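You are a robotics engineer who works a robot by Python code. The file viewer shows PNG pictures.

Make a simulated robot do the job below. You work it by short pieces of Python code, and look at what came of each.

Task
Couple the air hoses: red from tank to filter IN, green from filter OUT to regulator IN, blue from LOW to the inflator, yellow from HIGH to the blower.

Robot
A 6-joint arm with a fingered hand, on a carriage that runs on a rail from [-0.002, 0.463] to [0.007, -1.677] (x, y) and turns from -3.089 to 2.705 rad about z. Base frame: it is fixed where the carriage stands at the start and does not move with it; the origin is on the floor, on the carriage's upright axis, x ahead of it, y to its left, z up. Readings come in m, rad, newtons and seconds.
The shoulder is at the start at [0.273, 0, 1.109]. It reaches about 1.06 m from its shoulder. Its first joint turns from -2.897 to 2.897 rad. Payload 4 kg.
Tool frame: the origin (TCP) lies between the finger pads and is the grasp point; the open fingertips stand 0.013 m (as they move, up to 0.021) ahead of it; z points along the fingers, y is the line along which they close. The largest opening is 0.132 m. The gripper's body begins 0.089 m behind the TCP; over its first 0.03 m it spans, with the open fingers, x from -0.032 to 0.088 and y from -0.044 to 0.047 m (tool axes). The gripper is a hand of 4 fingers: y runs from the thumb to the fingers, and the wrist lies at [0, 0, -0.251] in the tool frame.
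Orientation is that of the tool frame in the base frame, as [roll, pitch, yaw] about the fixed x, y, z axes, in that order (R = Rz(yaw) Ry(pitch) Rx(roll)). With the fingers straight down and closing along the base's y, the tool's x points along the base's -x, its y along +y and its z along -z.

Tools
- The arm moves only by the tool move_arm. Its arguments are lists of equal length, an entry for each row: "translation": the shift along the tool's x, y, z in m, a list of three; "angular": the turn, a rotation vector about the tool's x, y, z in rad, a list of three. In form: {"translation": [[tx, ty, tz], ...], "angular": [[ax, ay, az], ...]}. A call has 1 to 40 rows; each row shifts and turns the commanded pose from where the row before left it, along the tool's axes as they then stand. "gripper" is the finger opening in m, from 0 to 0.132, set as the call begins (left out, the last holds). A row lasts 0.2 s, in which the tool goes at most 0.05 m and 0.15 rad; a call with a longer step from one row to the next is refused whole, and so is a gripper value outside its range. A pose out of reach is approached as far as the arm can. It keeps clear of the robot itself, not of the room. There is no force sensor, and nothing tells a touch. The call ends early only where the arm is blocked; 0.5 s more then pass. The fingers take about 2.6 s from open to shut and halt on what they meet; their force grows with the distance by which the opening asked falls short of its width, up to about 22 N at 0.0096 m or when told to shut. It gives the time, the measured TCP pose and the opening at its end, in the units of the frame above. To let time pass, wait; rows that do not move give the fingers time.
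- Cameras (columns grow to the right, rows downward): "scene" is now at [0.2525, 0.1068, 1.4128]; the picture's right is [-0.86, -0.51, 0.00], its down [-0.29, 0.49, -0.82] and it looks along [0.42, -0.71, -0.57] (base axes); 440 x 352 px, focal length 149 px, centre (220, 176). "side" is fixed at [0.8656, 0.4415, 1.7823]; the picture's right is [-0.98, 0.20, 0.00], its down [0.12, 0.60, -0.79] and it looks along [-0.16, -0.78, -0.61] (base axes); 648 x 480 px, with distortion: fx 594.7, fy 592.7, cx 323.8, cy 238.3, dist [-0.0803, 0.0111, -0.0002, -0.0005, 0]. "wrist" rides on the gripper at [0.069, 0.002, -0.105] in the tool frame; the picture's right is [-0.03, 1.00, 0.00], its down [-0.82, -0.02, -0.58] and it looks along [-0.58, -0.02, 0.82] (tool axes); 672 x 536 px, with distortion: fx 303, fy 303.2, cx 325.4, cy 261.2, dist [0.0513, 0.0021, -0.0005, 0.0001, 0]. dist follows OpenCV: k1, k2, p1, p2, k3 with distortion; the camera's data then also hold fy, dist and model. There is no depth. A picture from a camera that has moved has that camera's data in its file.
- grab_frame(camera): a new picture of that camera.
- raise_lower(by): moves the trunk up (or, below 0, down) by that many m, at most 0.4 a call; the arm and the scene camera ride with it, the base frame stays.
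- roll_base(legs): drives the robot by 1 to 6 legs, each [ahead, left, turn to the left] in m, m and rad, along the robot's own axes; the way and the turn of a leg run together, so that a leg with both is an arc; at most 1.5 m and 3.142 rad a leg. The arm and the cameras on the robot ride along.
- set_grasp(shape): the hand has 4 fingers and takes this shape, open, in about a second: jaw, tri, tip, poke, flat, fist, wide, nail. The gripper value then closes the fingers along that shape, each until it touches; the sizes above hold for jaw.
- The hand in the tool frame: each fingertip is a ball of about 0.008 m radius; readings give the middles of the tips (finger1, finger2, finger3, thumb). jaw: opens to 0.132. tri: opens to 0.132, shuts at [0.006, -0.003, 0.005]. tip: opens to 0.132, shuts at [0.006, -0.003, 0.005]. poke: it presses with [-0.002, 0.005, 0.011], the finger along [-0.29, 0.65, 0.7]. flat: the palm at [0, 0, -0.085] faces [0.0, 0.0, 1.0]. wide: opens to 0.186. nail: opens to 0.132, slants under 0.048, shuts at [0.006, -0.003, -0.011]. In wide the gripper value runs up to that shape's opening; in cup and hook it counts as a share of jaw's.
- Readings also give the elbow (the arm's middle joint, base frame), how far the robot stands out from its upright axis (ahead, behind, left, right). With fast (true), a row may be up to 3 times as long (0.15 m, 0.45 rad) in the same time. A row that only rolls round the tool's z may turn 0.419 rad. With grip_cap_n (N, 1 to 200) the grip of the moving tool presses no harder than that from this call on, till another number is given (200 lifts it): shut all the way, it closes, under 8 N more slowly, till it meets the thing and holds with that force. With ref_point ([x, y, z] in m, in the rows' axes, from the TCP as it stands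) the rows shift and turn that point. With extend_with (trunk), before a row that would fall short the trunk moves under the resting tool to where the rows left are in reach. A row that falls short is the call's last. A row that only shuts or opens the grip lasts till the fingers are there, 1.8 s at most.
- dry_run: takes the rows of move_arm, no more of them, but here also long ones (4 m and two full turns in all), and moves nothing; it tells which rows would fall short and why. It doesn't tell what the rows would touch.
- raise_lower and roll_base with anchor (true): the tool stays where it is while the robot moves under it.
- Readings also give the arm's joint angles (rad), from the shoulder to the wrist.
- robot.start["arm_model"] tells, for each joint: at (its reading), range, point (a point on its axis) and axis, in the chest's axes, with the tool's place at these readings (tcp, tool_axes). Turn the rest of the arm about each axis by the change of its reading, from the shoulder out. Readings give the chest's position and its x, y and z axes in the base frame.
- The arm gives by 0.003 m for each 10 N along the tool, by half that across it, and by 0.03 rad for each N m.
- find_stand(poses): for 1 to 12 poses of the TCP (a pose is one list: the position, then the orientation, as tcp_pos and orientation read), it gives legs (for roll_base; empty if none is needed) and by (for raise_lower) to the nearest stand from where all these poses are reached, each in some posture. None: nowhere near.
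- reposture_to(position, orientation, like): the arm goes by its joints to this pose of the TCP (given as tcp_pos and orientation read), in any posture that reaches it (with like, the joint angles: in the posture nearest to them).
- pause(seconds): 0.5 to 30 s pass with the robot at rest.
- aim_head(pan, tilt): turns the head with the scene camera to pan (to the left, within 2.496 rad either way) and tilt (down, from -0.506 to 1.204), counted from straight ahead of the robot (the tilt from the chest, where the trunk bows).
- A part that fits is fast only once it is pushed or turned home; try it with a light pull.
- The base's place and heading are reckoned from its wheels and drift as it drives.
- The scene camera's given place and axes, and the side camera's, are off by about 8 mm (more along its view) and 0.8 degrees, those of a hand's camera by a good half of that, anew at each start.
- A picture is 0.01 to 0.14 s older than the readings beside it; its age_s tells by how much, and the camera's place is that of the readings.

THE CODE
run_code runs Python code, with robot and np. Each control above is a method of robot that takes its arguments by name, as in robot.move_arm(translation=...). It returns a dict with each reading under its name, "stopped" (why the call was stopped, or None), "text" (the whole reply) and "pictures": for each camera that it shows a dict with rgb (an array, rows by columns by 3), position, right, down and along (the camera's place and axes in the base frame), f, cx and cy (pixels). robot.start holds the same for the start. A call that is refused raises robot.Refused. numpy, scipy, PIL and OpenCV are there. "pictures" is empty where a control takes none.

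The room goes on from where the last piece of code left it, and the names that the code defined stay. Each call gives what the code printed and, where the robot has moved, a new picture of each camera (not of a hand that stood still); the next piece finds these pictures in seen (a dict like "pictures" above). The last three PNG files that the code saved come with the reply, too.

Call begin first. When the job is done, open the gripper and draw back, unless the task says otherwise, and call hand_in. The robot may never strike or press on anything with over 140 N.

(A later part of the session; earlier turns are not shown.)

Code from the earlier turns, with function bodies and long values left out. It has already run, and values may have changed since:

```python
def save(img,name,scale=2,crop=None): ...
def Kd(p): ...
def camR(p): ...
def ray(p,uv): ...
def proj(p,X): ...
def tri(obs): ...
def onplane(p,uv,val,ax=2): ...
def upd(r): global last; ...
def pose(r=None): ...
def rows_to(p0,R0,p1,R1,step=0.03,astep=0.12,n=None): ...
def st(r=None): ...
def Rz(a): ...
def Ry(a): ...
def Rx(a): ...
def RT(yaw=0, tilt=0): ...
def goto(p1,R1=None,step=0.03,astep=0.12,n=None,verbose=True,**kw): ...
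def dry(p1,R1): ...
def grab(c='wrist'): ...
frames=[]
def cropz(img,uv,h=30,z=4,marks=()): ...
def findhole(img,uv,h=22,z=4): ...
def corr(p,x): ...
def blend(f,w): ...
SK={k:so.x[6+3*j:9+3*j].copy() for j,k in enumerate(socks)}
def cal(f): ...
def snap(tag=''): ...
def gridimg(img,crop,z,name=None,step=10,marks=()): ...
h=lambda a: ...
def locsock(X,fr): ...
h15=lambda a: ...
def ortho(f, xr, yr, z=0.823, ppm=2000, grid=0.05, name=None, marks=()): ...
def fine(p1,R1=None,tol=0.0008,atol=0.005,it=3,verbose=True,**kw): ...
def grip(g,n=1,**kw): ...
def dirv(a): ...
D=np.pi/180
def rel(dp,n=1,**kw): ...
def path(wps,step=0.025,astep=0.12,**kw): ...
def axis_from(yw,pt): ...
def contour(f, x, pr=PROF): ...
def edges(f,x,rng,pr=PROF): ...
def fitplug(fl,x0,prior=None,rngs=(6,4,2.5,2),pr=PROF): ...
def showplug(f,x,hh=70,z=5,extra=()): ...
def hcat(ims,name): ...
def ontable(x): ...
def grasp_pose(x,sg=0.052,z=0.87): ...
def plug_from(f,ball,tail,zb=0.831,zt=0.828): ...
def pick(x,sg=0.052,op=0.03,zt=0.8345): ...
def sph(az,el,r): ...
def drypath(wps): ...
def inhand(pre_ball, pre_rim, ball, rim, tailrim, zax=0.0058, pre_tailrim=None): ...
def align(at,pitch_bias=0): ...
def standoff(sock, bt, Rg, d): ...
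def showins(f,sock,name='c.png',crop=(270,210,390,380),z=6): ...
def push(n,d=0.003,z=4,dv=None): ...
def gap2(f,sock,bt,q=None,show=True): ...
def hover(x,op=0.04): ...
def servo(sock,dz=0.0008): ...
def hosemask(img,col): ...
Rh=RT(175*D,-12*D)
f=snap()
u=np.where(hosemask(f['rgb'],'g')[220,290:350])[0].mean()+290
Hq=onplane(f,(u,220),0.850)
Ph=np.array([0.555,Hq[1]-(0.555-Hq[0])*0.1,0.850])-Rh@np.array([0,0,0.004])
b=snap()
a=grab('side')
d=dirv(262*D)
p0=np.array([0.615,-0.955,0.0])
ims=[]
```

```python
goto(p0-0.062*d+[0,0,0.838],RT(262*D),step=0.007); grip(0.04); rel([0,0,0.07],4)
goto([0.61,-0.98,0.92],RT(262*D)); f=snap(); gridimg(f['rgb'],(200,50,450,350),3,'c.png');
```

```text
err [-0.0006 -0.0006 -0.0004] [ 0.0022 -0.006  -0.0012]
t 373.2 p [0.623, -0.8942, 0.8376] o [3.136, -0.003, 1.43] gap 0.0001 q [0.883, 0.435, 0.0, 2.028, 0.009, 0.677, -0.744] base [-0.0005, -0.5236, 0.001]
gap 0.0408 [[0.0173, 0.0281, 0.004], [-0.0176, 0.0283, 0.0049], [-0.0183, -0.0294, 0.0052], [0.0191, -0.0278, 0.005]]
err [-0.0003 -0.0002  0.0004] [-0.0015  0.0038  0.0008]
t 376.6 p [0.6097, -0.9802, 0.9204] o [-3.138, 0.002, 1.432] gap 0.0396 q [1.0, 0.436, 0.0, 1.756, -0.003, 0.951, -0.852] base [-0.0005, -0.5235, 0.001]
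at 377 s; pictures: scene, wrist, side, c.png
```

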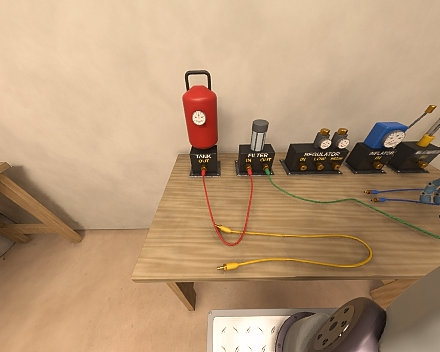

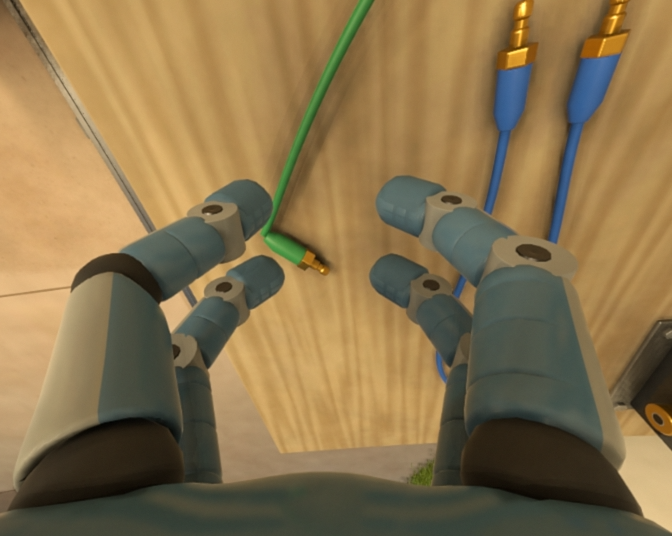

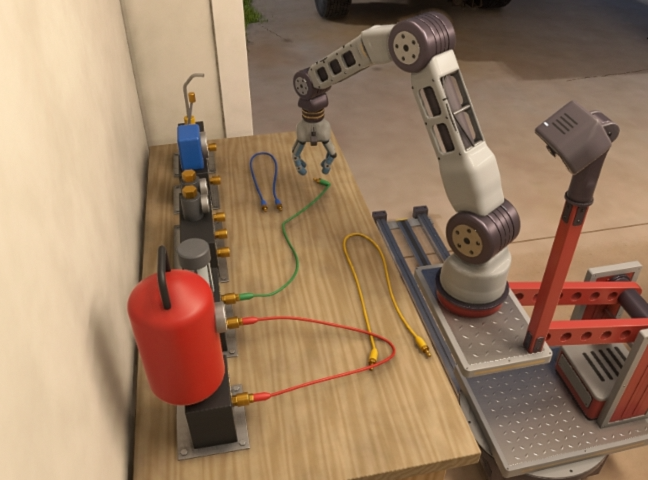

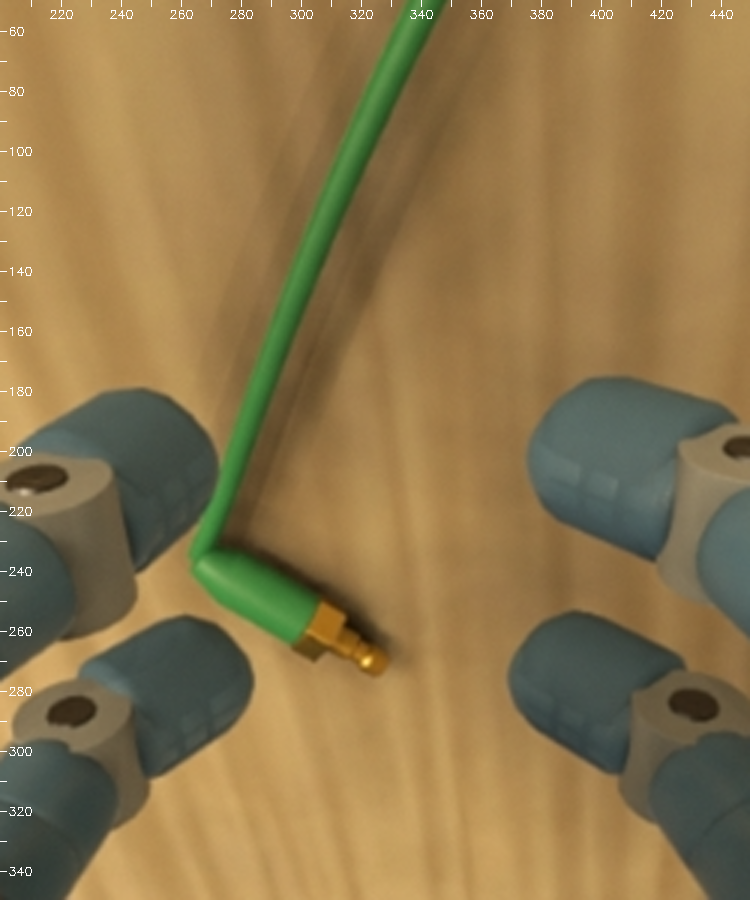

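```python
xg=plug_from(f,(324,270.3),(266,236.5),0.8285,0.8285)
hq=onplane(f,(283,180),0.833); print(hq)
def swivel(x,new_yaw,op=0.022):
    a=axis_from(x[3],0); tail=x[:3]-0.058*a
    def ps(y,z): 
        P=tail+0.043*dirv(y); return np.array([P[0],P[1],z]),RT(y)
    grip(op+0.008); goto(*ps(x[3],0.88)); fine(*ps(x[3],0.852),it=2,tol=0.001); f=snap()
    rel([0,0,0.8365-pose()[0][2]],3); grip(op-0.004); a=snap()
    n=int(abs(new_yaw-x[3])/0.15)+1
    path([ps(y,0.8365) for y in np.linspace(x[3],new_yaw,n+1)[1:]],astep=0.08); b=snap()
    grip(0.04); rel([0,0,0.04],3)
    hcat([gridimg(k['rgb'],(230,80,430,340),2) for k in (f,a,b)],'d.png')
    x2=np.r_[tail+0.058*dirv(new_yaw),new_yaw,0]; return x2
xg2=swivel(xg,-112*D)
P,Rg=grasp_pose(xg2); fine(P,Rg,it=1); f=snap(); gridimg(f['rgb'],(240,130,410,320),5,'c.png');
```

```text
ball [ 0.5948 -1.0595  0.8285] tail [ 0.5563 -1.0209  0.8285] len 0.05448116659330824 yaw -45.09849491957595
[ 0.5804 -0.9782  0.833 ]
gap 0.0296 [[0.018, 0.0223, 0.005], [-0.0177, 0.0224, 0.0052], [-0.018, -0.0221, 0.005], [0.0191, -0.0211, 0.0046]]
err [ 0.0003 -0.0014 -0.0004] [ 0.004  -0.0011 -0.0045]
t 379.9 p [0.5871, -1.0529, 0.8796] o [3.138, -0.002, 2.35] gap 0.0297 q [1.101, 0.588, 0.0, 1.618, 0.003, 0.939, -1.876] base [-0.0005, -0.5235, 0.001]
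err [-0.0003  0.0018 -0.0008] [0.0018 0.001  0.0055]
t 381.9 p [0.5865, -1.0497, 0.8512] o [3.141, -0.002, 2.36] gap 0.0297 q [1.1, 0.62, 0.0, 1.641, 0.002, 0.883, -1.88] base [-0.0005, -0.5235, 0.001]
gap 0.0179 [[0.0176, 0.0146, 0.0047], [-0.0172, 0.0152, 0.0057], [-0.0179, -0.0157, 0.0033], [0.0197, -0.0161, 0.0049]]
err [ 0.0018 -0.0001  0.0006] [-0.0026  0.0017 -0.0038]
t 387.6 p [0.5422, -1.061, 0.8371] o [-3.141, 0.003, 1.183] gap 0.0182 q [1.173, 0.618, 0.0, 1.691, -0.003, 0.829, -0.777] base [-0.0005, -0.5236, 0.001]
gap 0.0394 [[0.0173, 0.0271, 0.0066], [-0.0179, 0.0272, 0.0053], [-0.0174, -0.0272, 0.0062], [0.019, -0.0281, 0.0049]]
err [-0.0018 -0.001   0.0001] [ 0.0044 -0.0078  0.0052]
t 390.9 p [0.5524, -1.0276, 0.8701] o [3.136, -0.007, 1.192] gap 0.0397 q [1.136, 0.527, 0.0, 1.756, 0.012, 0.86, -0.757] base [-0.0005, -0.5235, 0.001]
at 391 s; pictures: scene, wrist, side, d.png, c.png
```

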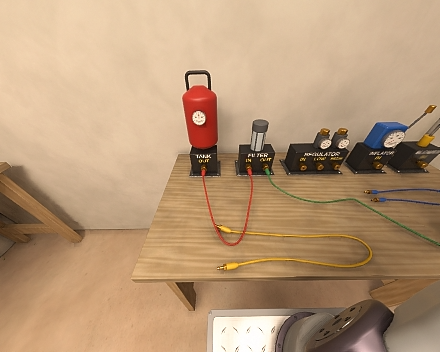

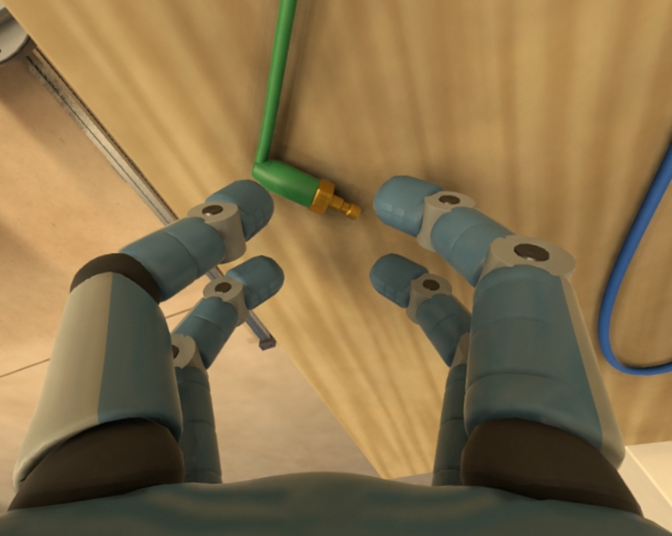

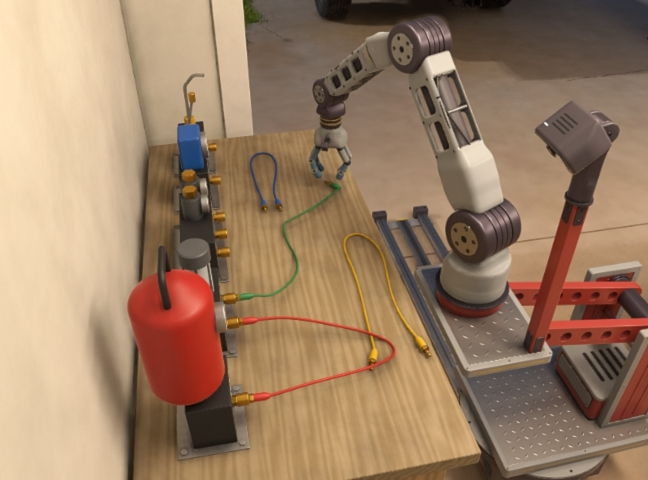

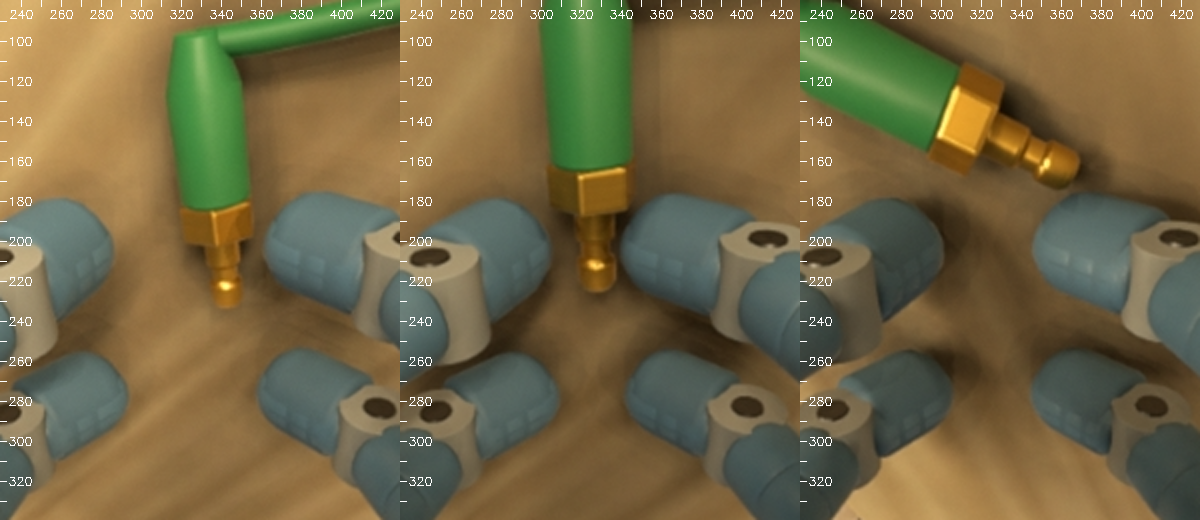

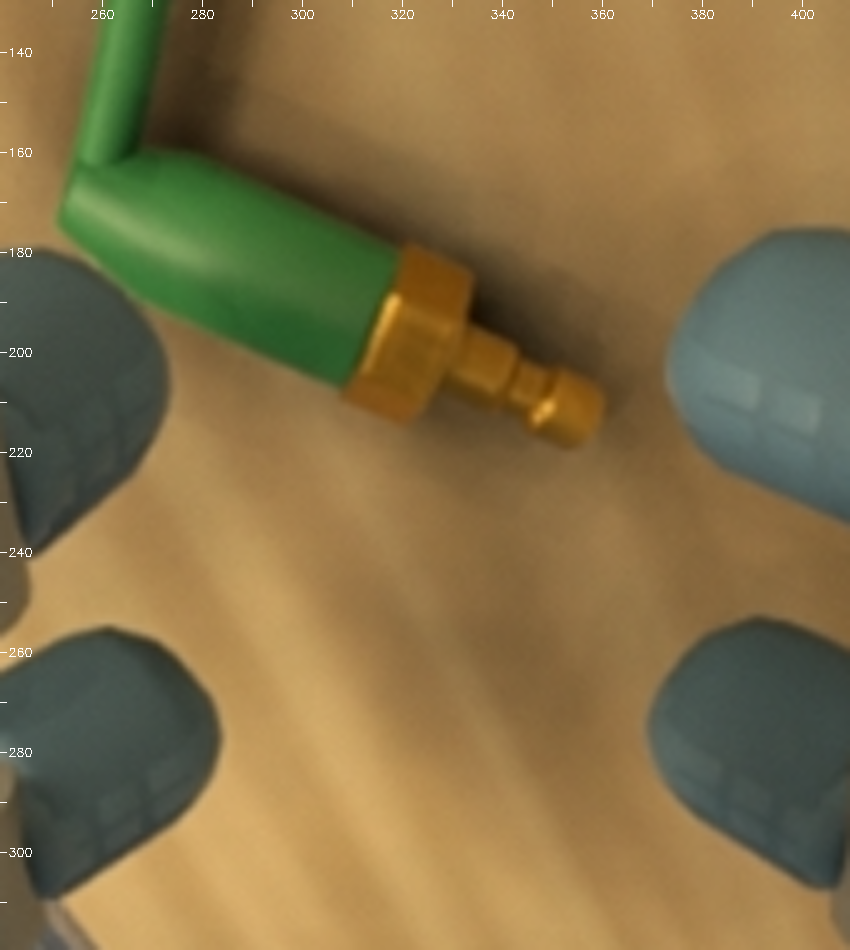

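```python
_=plug_from(cal(frames[-4]),(343,226),(327,96),0.8285,0.8285)
xg=plug_from(f,(353.5,211.5),(254,167.5),0.8285,0.8285)
upd(robot.pause(seconds=2)); f=snap(); gridimg(f['rgb'],(240,130,410,320),5,'c.png');
```

```text
ball [ 0.5925 -1.0459  0.8285] tail [ 0.5484 -1.0121  0.8285] len 0.05552185036048564 yaw -37.50080480136843
ball [ 0.5649 -1.0345  0.8285] tail [ 0.5279 -0.9937  0.8285] len 0.05508490008015595 yaw -47.79161911841658
at 393 s; pictures: scene, wrist, side, c.png
```

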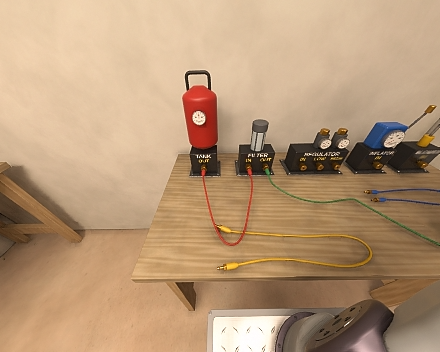

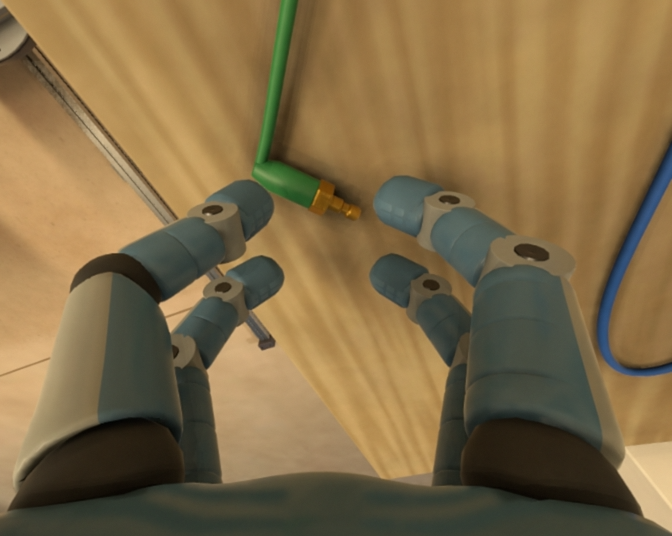

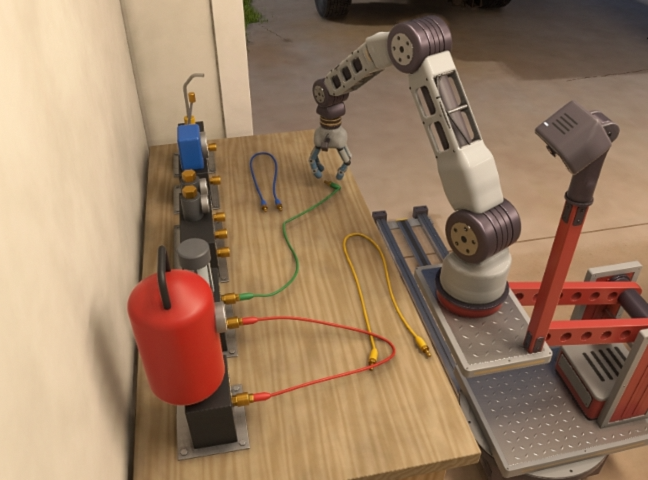

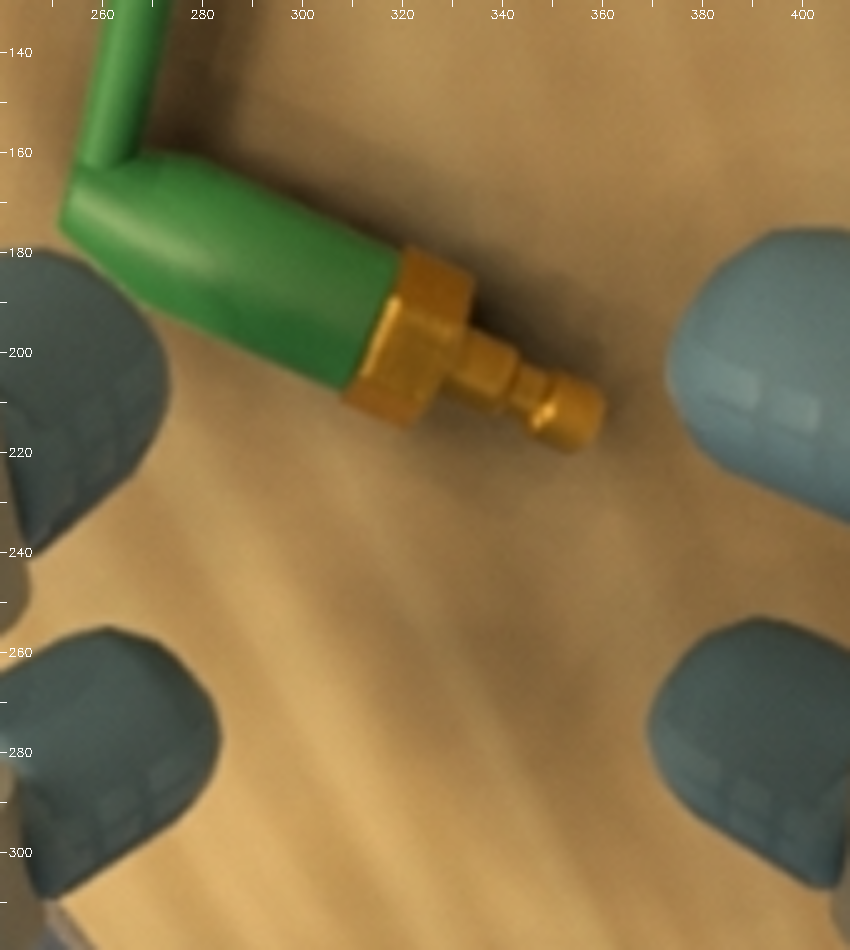

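```python
P,Rg=grasp_pose(xg,sg=0.056); goto(P+[0,0,0.01],Rg,astep=0.1); fine(P,Rg,it=1); f=snap(); gridimg(f['rgb'],(240,150,410,320),6,'c.png');
```

```text
err [ 0.0017 -0.0003 -0.0017] [-0.0003  0.0019  0.0025]
t 395.7 p [0.5315, -0.9961, 0.8783] o [-3.14, -0.001, 2.31] gap 0.0397 q [1.145, 0.443, 0.0, 1.876, 0.0, 0.826, -1.874] base [-0.0005, -0.5236, 0.001]
err [-0.0002  0.0006 -0.0001] [ 0.0003  0.0011 -0.0015]
t 396.7 p [0.5296, -0.9952, 0.8699] o [-3.141, -0.001, 2.306] gap 0.0397 q [1.148, 0.454, 0.0, 1.883, 0.0, 0.806, -1.874] base [-0.0005, -0.5236, 0.001]
at 397 s; pictures: scene, wrist, side, c.png
```

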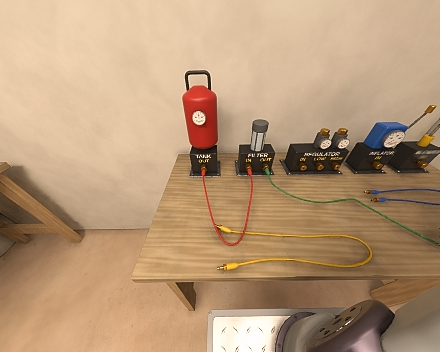

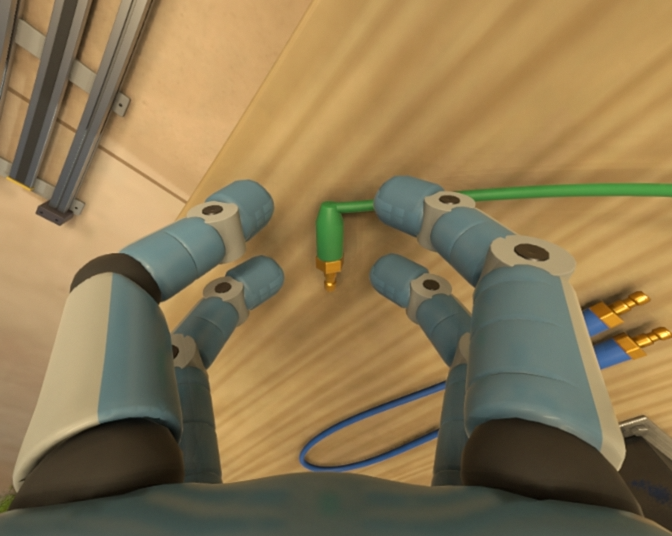

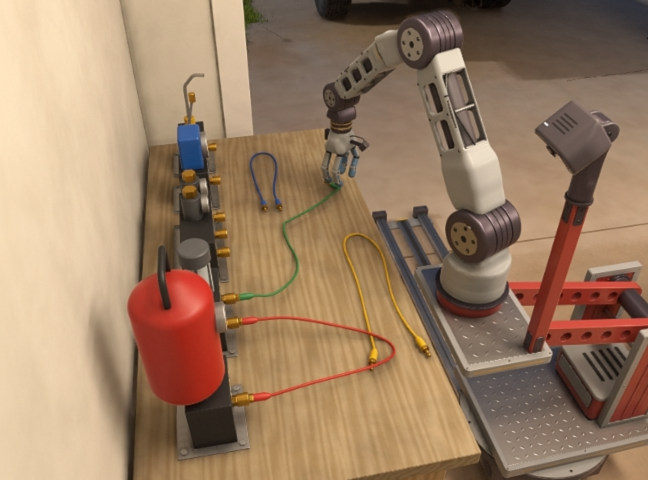

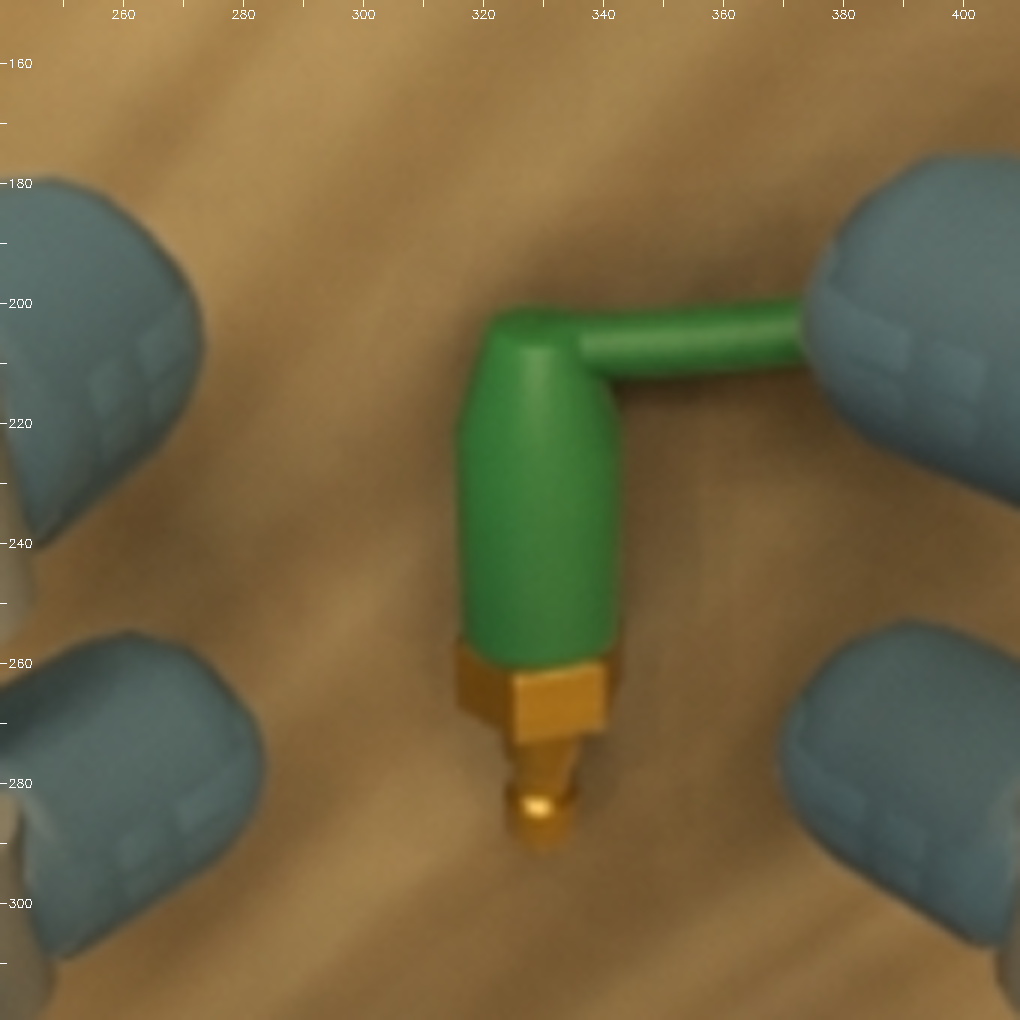

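```python
xg=plug_from(f,(329.7,285.5),(328.3,204),0.8285,0.8285)
G=pick(xg,sg=0.055)
```

```text
ball [ 0.5673 -1.0358  0.8285] tail [ 0.5293 -0.9942  0.8285] len 0.056322773741628876 yaw -47.56175957613982
gap 0.0284 [[0.0175, 0.0209, 0.0045], [-0.0181, 0.0208, 0.005], [-0.0187, -0.0209, 0.0054], [0.0188, -0.0221, 0.0051]]
err [ 0.001  -0.0013 -0.0003] [ 0.0015 -0.0076 -0.0055]
t 399.4 p [0.5337, -0.9993, 0.8477] o [3.135, 0.004, 2.306] gap 0.0287 q [1.147, 0.492, 0.0, 1.894, 0.01, 0.754, -1.881] base [-0.0005, -0.5236, 0.001]
t 400.4 p [0.5333, -0.997, 0.8343] o [3.134, 0.003, 2.306] gap 0.0288 q [1.147, 0.511, 0.0, 1.902, 0.01, 0.726, -1.883] base [-0.0005, -0.5236, 0.001]
gap 0.0131 [[0.0172, 0.0141, 0.0056], [-0.0181, 0.0155, 0.0054], [-0.0186, -0.0168, 0.0052], [0.0188, -0.0138, 0.0062]]
gap 0.001 [[0.0177, 0.0056, 0.0061], [-0.0182, 0.0131, 0.0051], [-0.018, -0.0133, 0.0049], [0.0195, -0.0045, 0.0051]]
t 402.9 p [0.534, -0.9974, 0.8587] o [3.134, 0.003, 2.306] gap 0.0023 q [1.145, 0.478, 0.0, 1.883, 0.01, 0.78, -1.881] base [-0.0005, -0.5236, 0.001]
at 403 s; pictures: scene, wrist, side, c.png
```

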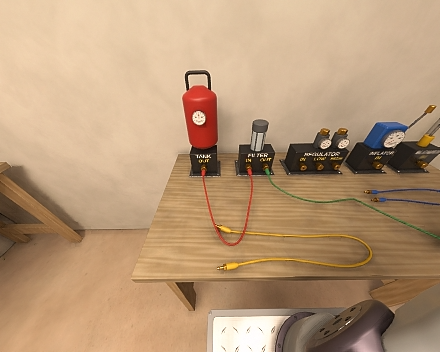

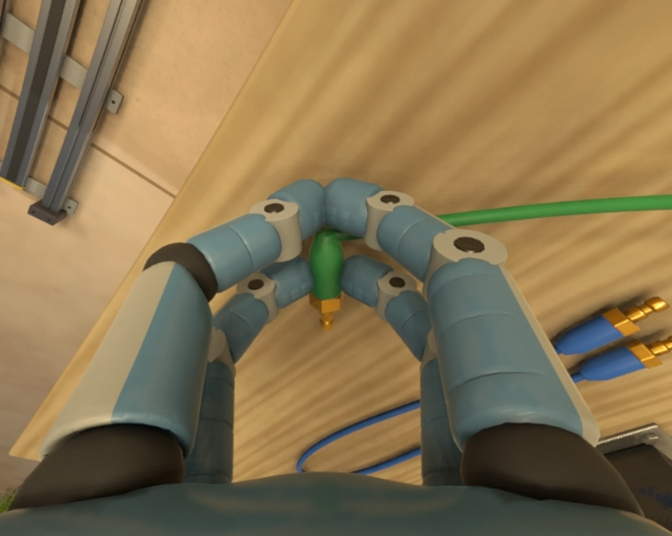

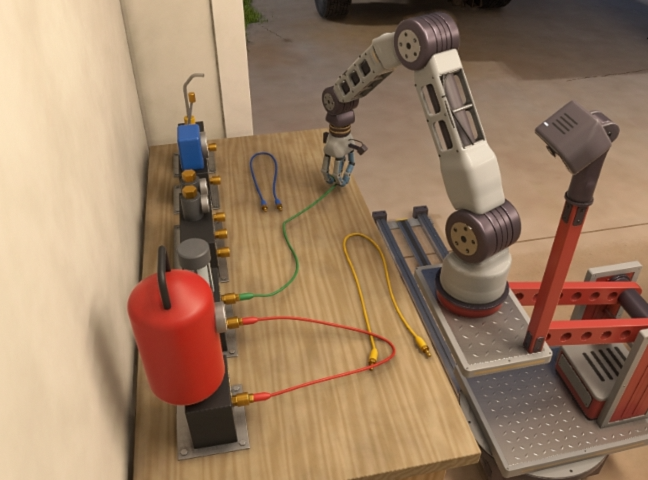

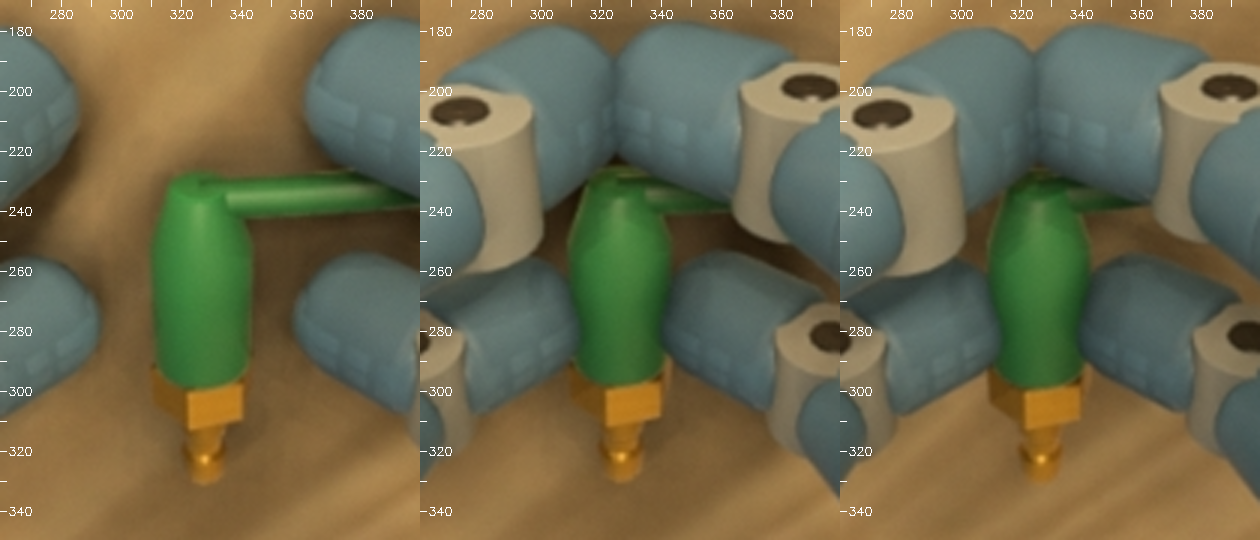

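```python
pre=((328,324.3),(327.5,299.3)); ptr=(325.5,235.5)
bt,at=inhand(*pre,(326.7,324),(326.5,298.7),(326,234.5),pre_tailrim=ptr)
goto([0.58,-0.97,0.90],RT(-20*D),step=0.015,astep=0.08)
upd(robot.raise_lower(by=0.12,anchor=True)); st()
upd(robot.roll_base(legs=[[0,-0.26,0]],anchor=True)); st()
path([([0.64,-0.93,0.92],RT(20*D)),([0.72,-0.85,0.93],RT(55*D))],step=0.015,astep=0.08);
```

```text
pre [-0.049  -0.0004  0.0041] [0.5576 3.0901] [ 0.1 -0.3 -0.2  0.7  0.   0.1 -0.3]
held [-0.049  -0.0012  0.0043] [-0.4221  3.7155] [ 0.  -0.3 -0.   0.5  0.  -0.3 -0.1]
err [-0.0015 -0.0002 -0.0017] [-0.003   0.0022  0.0005]
t 404.8 p [0.5785, -0.9702, 0.8983] o [-3.138, -0.001, 2.793] gap 0.0023 q [1.038, 0.412, 0.0, 1.864, -0.007, 0.864, -2.25] base [-0.0005, -0.5236, 0.001]
t 407.3 p [0.579, -0.9697, 0.8977] o [-3.135, -0.004, 2.791] gap 0.0023 q [0.977, 0.634, 0.0, 1.869, -0.009, 0.639, -2.185] base [-0.0005, -0.5236, 0.001]
t 412.9 p [0.5793, -0.9674, 0.8981] o [-3.137, -0.003, 2.792] gap 0.0023 q [0.555, 0.368, 0.0, 2.428, -0.017, 0.346, -1.754] base [0.0037, -0.7836, 0.006]
err [ 0.0001 -0.0003  0.0012] [-0.0039 -0.0004 -0.0043]
t 417.2 p [0.7201, -0.8503, 0.9312] o [-3.139, -0.003, -2.186] gap 0.0023 q [0.159, 0.428, 0.0, 2.147, -0.012, 0.569, -2.67] base [0.0037, -0.7834, 0.006]
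at 417 s; pictures: scene, wrist, side
```

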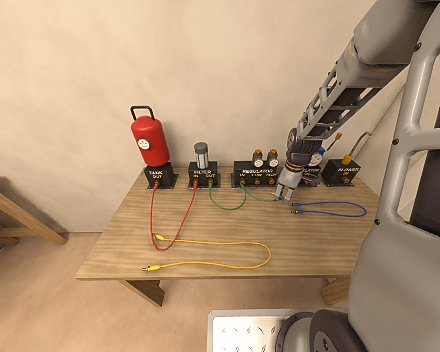

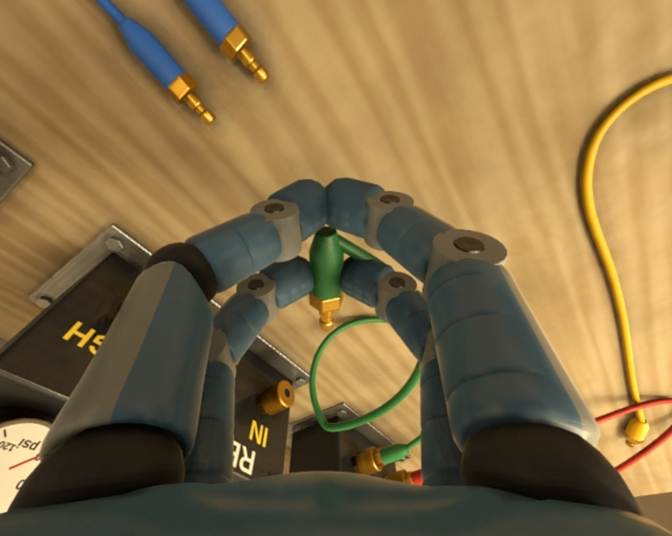

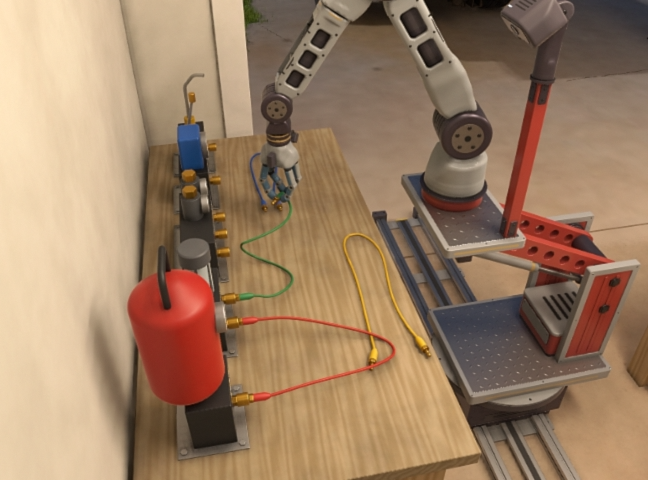

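```python
path([([0.70,-0.80,1.05],RT(65*D)),([0.72,-0.74,1.12],RT(75*D))],step=0.015,astep=0.08)
def zooms(sc=(170,140,310,250),sd=(200,150,400,340)):
    hcat([gridimg(grab('scene')['rgb'],sc,5),gridimg(grab('side')['rgb'],sd,3)],'d.png')
zooms()
```

```text
err [-0.0016 -0.0027  0.0001] [-0.0024 -0.0051  0.0046]
t 422.9 p [0.7184, -0.7427, 1.1201] o [-3.136, -0.001, -1.828] gap 0.0023 q [-0.082, 0.133, 0.0, 1.958, 0.0, 1.047, -2.794] base [0.0037, -0.7834, 0.006]
at 423 s; pictures: scene, wrist, side, d.png
```

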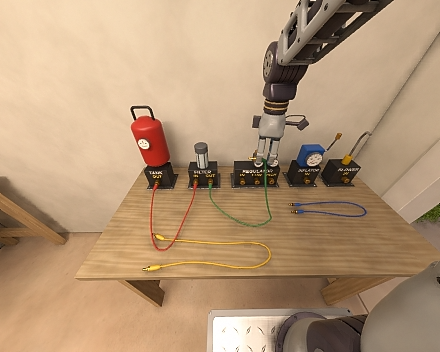

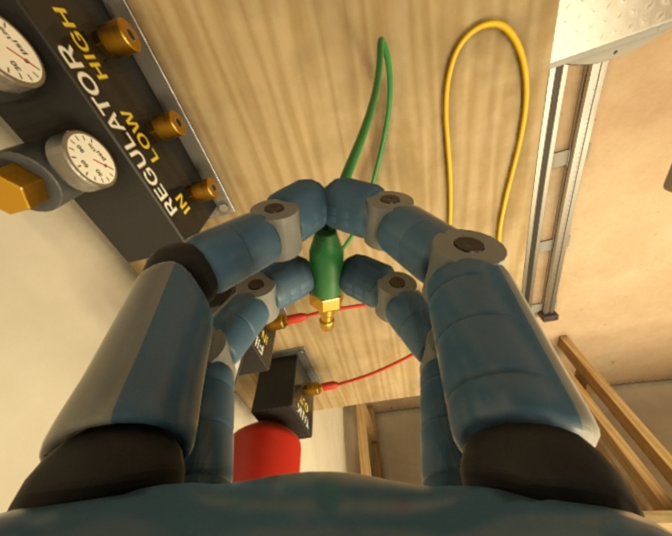

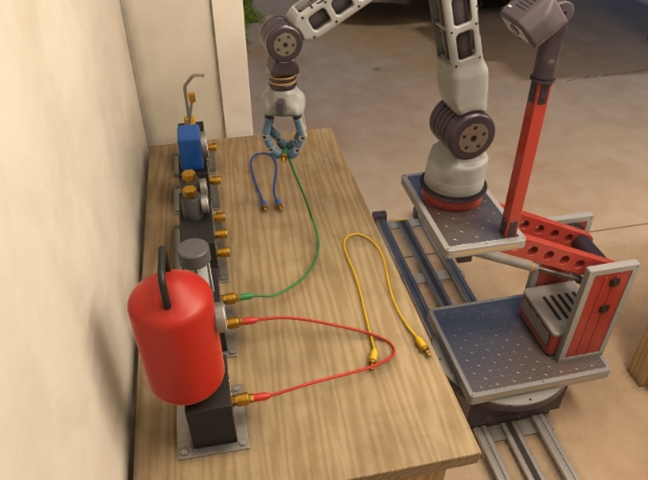

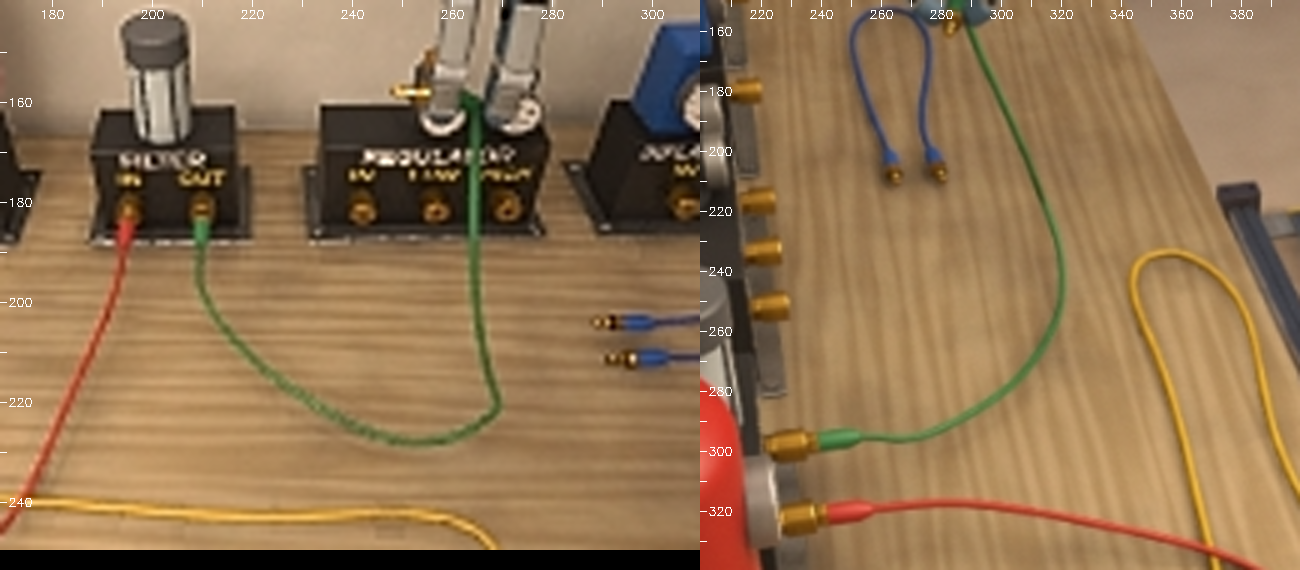

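```python
Ri=RT(0,0)@Rz(np.arctan2(at[1],-at[0]))
SK['regin']=np.array([0.870,-0.7084,0.870])
P=standoff(SK['regin'],bt,Ri,0.028); print(P)
path([([0.78,-0.73,1.04],RT(50*D)),([0.795,-0.715,0.95],RT(15*D)),(P+[0,0,0.02],Ri),(P,Ri)],step=0.015,astep=0.08)
f=snap(); showins(f,SK['regin']); zooms()
```

```text
[ 0.793  -0.7076  0.8743]
err [-0.0021  0.0028 -0.0009] [0.0045 0.006  0.0052]
t 429.0 p [0.7909, -0.7048, 0.8734] o [3.137, -0.006, -3.129] gap 0.0028 q [-0.138, 0.651, 0.0, 1.932, 0.01, 0.564, -1.447] base [0.0037, -0.7834, 0.006]
at 429 s; pictures: scene, wrist, side, c.png, d.png
```

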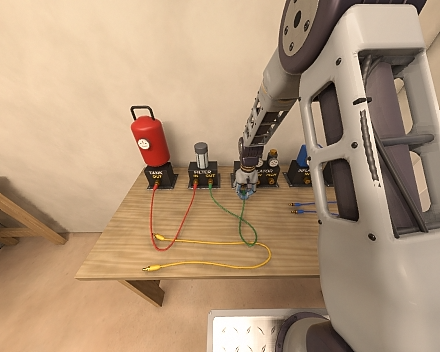

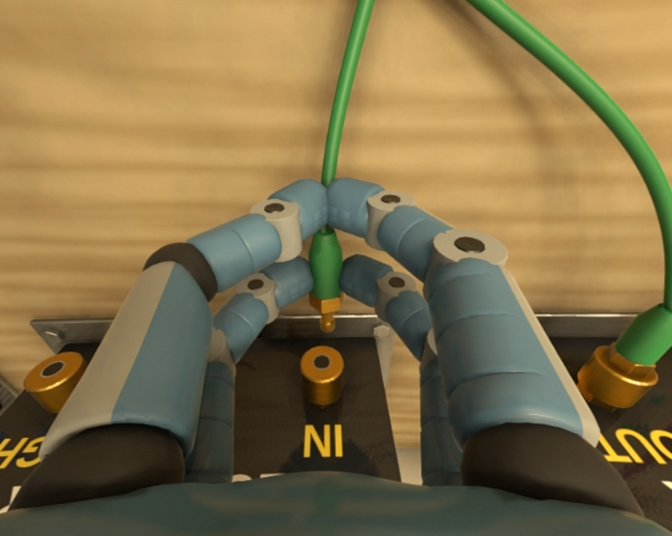

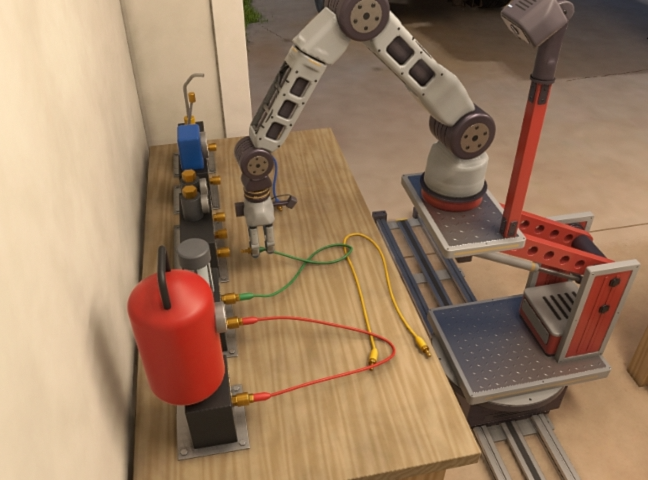

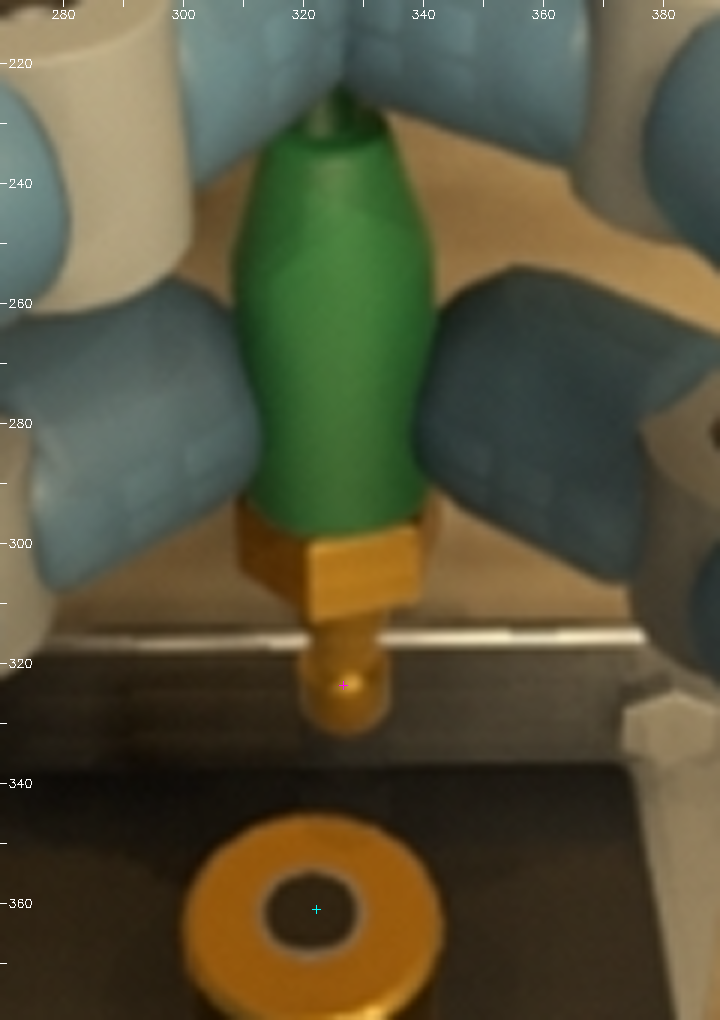

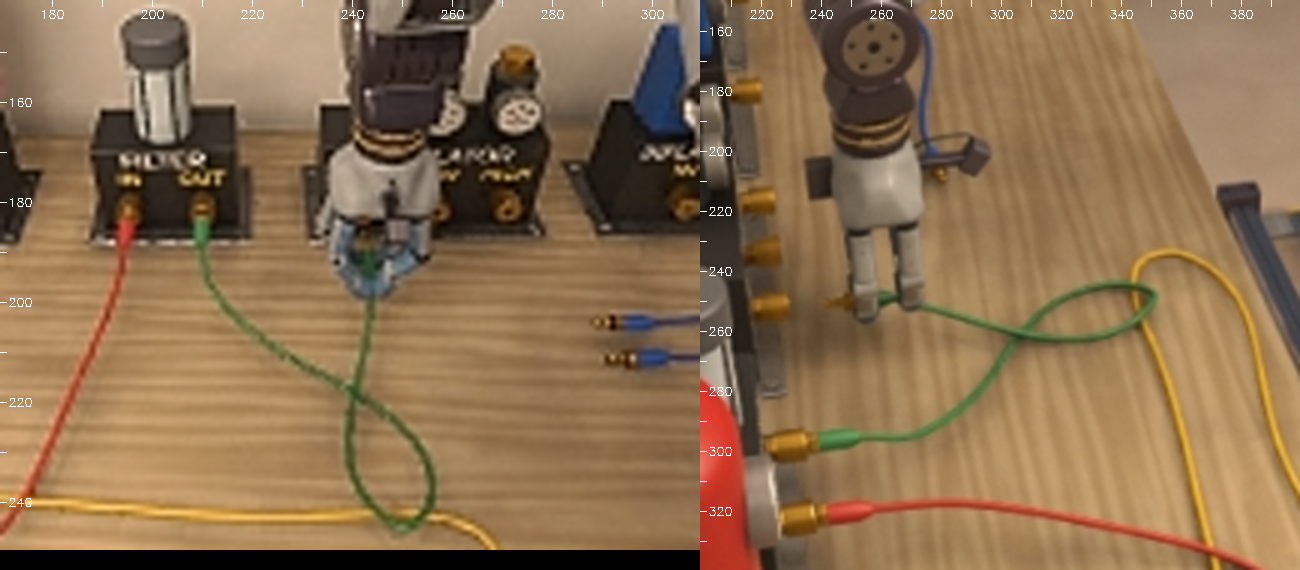

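```python
bt,at=inhand(*pre,(327,324.5),(325.5,299),(325,234.5),pre_tailrim=ptr)
servo(SK['regin']); push(4)
```

```text
pre [-0.049  -0.0004  0.0041] [0.5576 3.0901] [ 0.1 -0.3 -0.2  0.7  0.   0.1 -0.3]
held [-0.049  -0.0012  0.0039] [0.0794 4.0791] [-0.3 -0.3  0.5  0.5 -0.2 -0.3 -0.1]
hole px [321.3187 361.5677] X [ 0.8705 -0.7089  0.87  ] ball [ 0.8404 -0.7058  0.8694] gap [ 0.0301 -0.0031  0.0006]
hole px [326.6802 342.0188] X [ 0.8707 -0.7086  0.87  ] ball [ 0.8565 -0.7086  0.8703] gap [ 0.0143 -0.     -0.0003]
t 430.8 p [0.8132, -0.7082, 0.8756] o [3.137, -0.006, -3.129] gap 0.0028 q [-0.127, 0.679, 0.0, 1.861, 0.009, 0.607, -1.456] base [0.0037, -0.7834, 0.006]
0 moved [ 3.9 -0.3 -1.4] [3.137, -0.006, -3.129] 0.0028
1 moved [ 5.  -0.8 -1.1] [3.137, -0.006, -3.129] 0.0028
2 moved [ 9.4 -0.3 -0.5] [3.137, -0.006, -3.129] 0.0028
3 moved [ 9.9  0.1 -1.5] [3.136, -0.006, -3.13] 0.0028
at 433 s; pictures: scene, wrist, side, c.png
```

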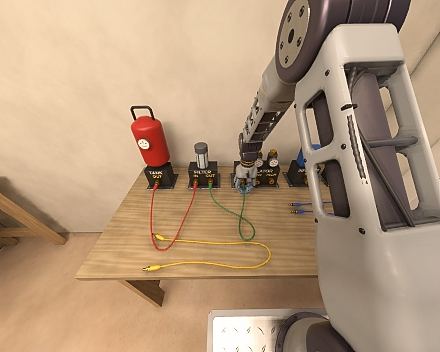

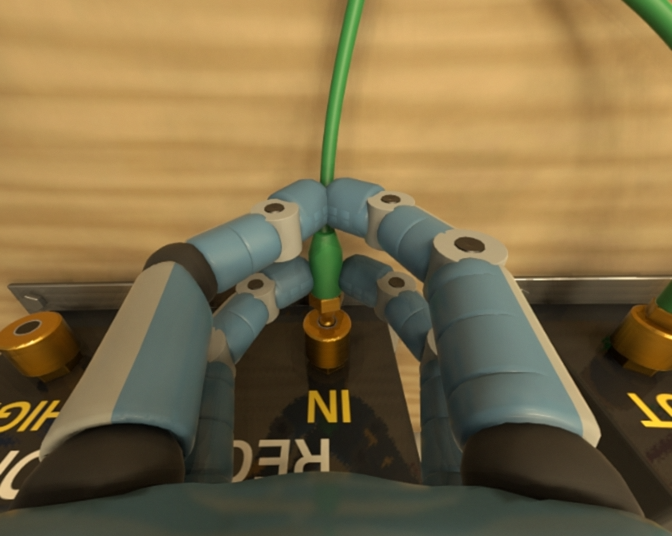

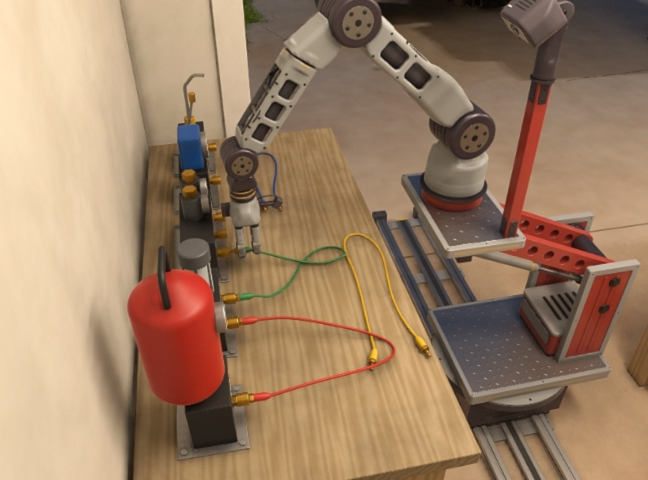

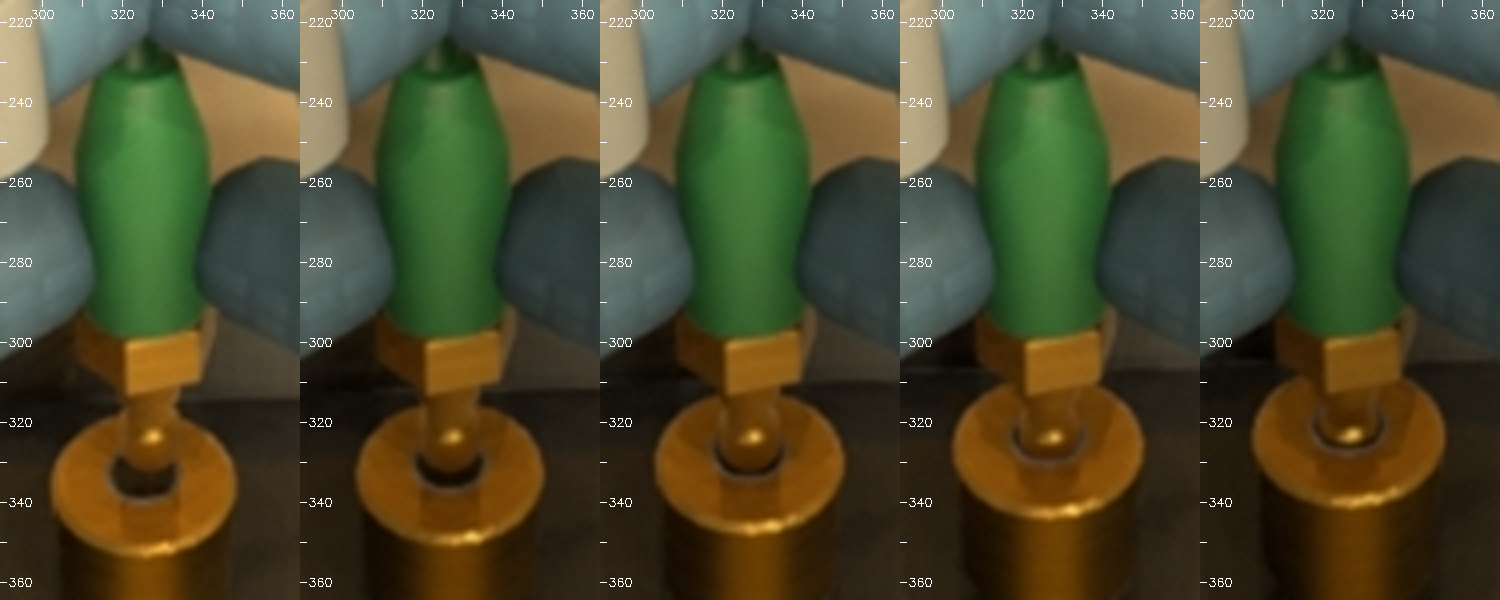

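```python
push(5,0.0038,z=3); st()
```

```text
0 moved [2.1 0.5 0.2] [3.136, -0.008, -3.13] 0.0028
1 moved [ 5.7 -1.1  0.4] [3.138, -0.008, -3.132] 0.0024
2 moved [ 9.9 -0.6  0.2] [3.138, -0.013, -3.132] 0.0028
3 moved [11.6 -0.2  0.9] [3.138, -0.015, -3.129] 0.0028
4 moved [13.6  0.8  0.8] [3.138, -0.015, -3.129] 0.0028
t 435.6 p [0.8367, -0.7073, 0.8749] o [3.138, -0.015, -3.129] gap 0.0028 q [-0.119, 0.723, 0.0, 1.768, 0.009, 0.667, -1.463] base [0.0037, -0.7834, 0.006]
at 436 s; pictures: scene, wrist, side, c.png
```

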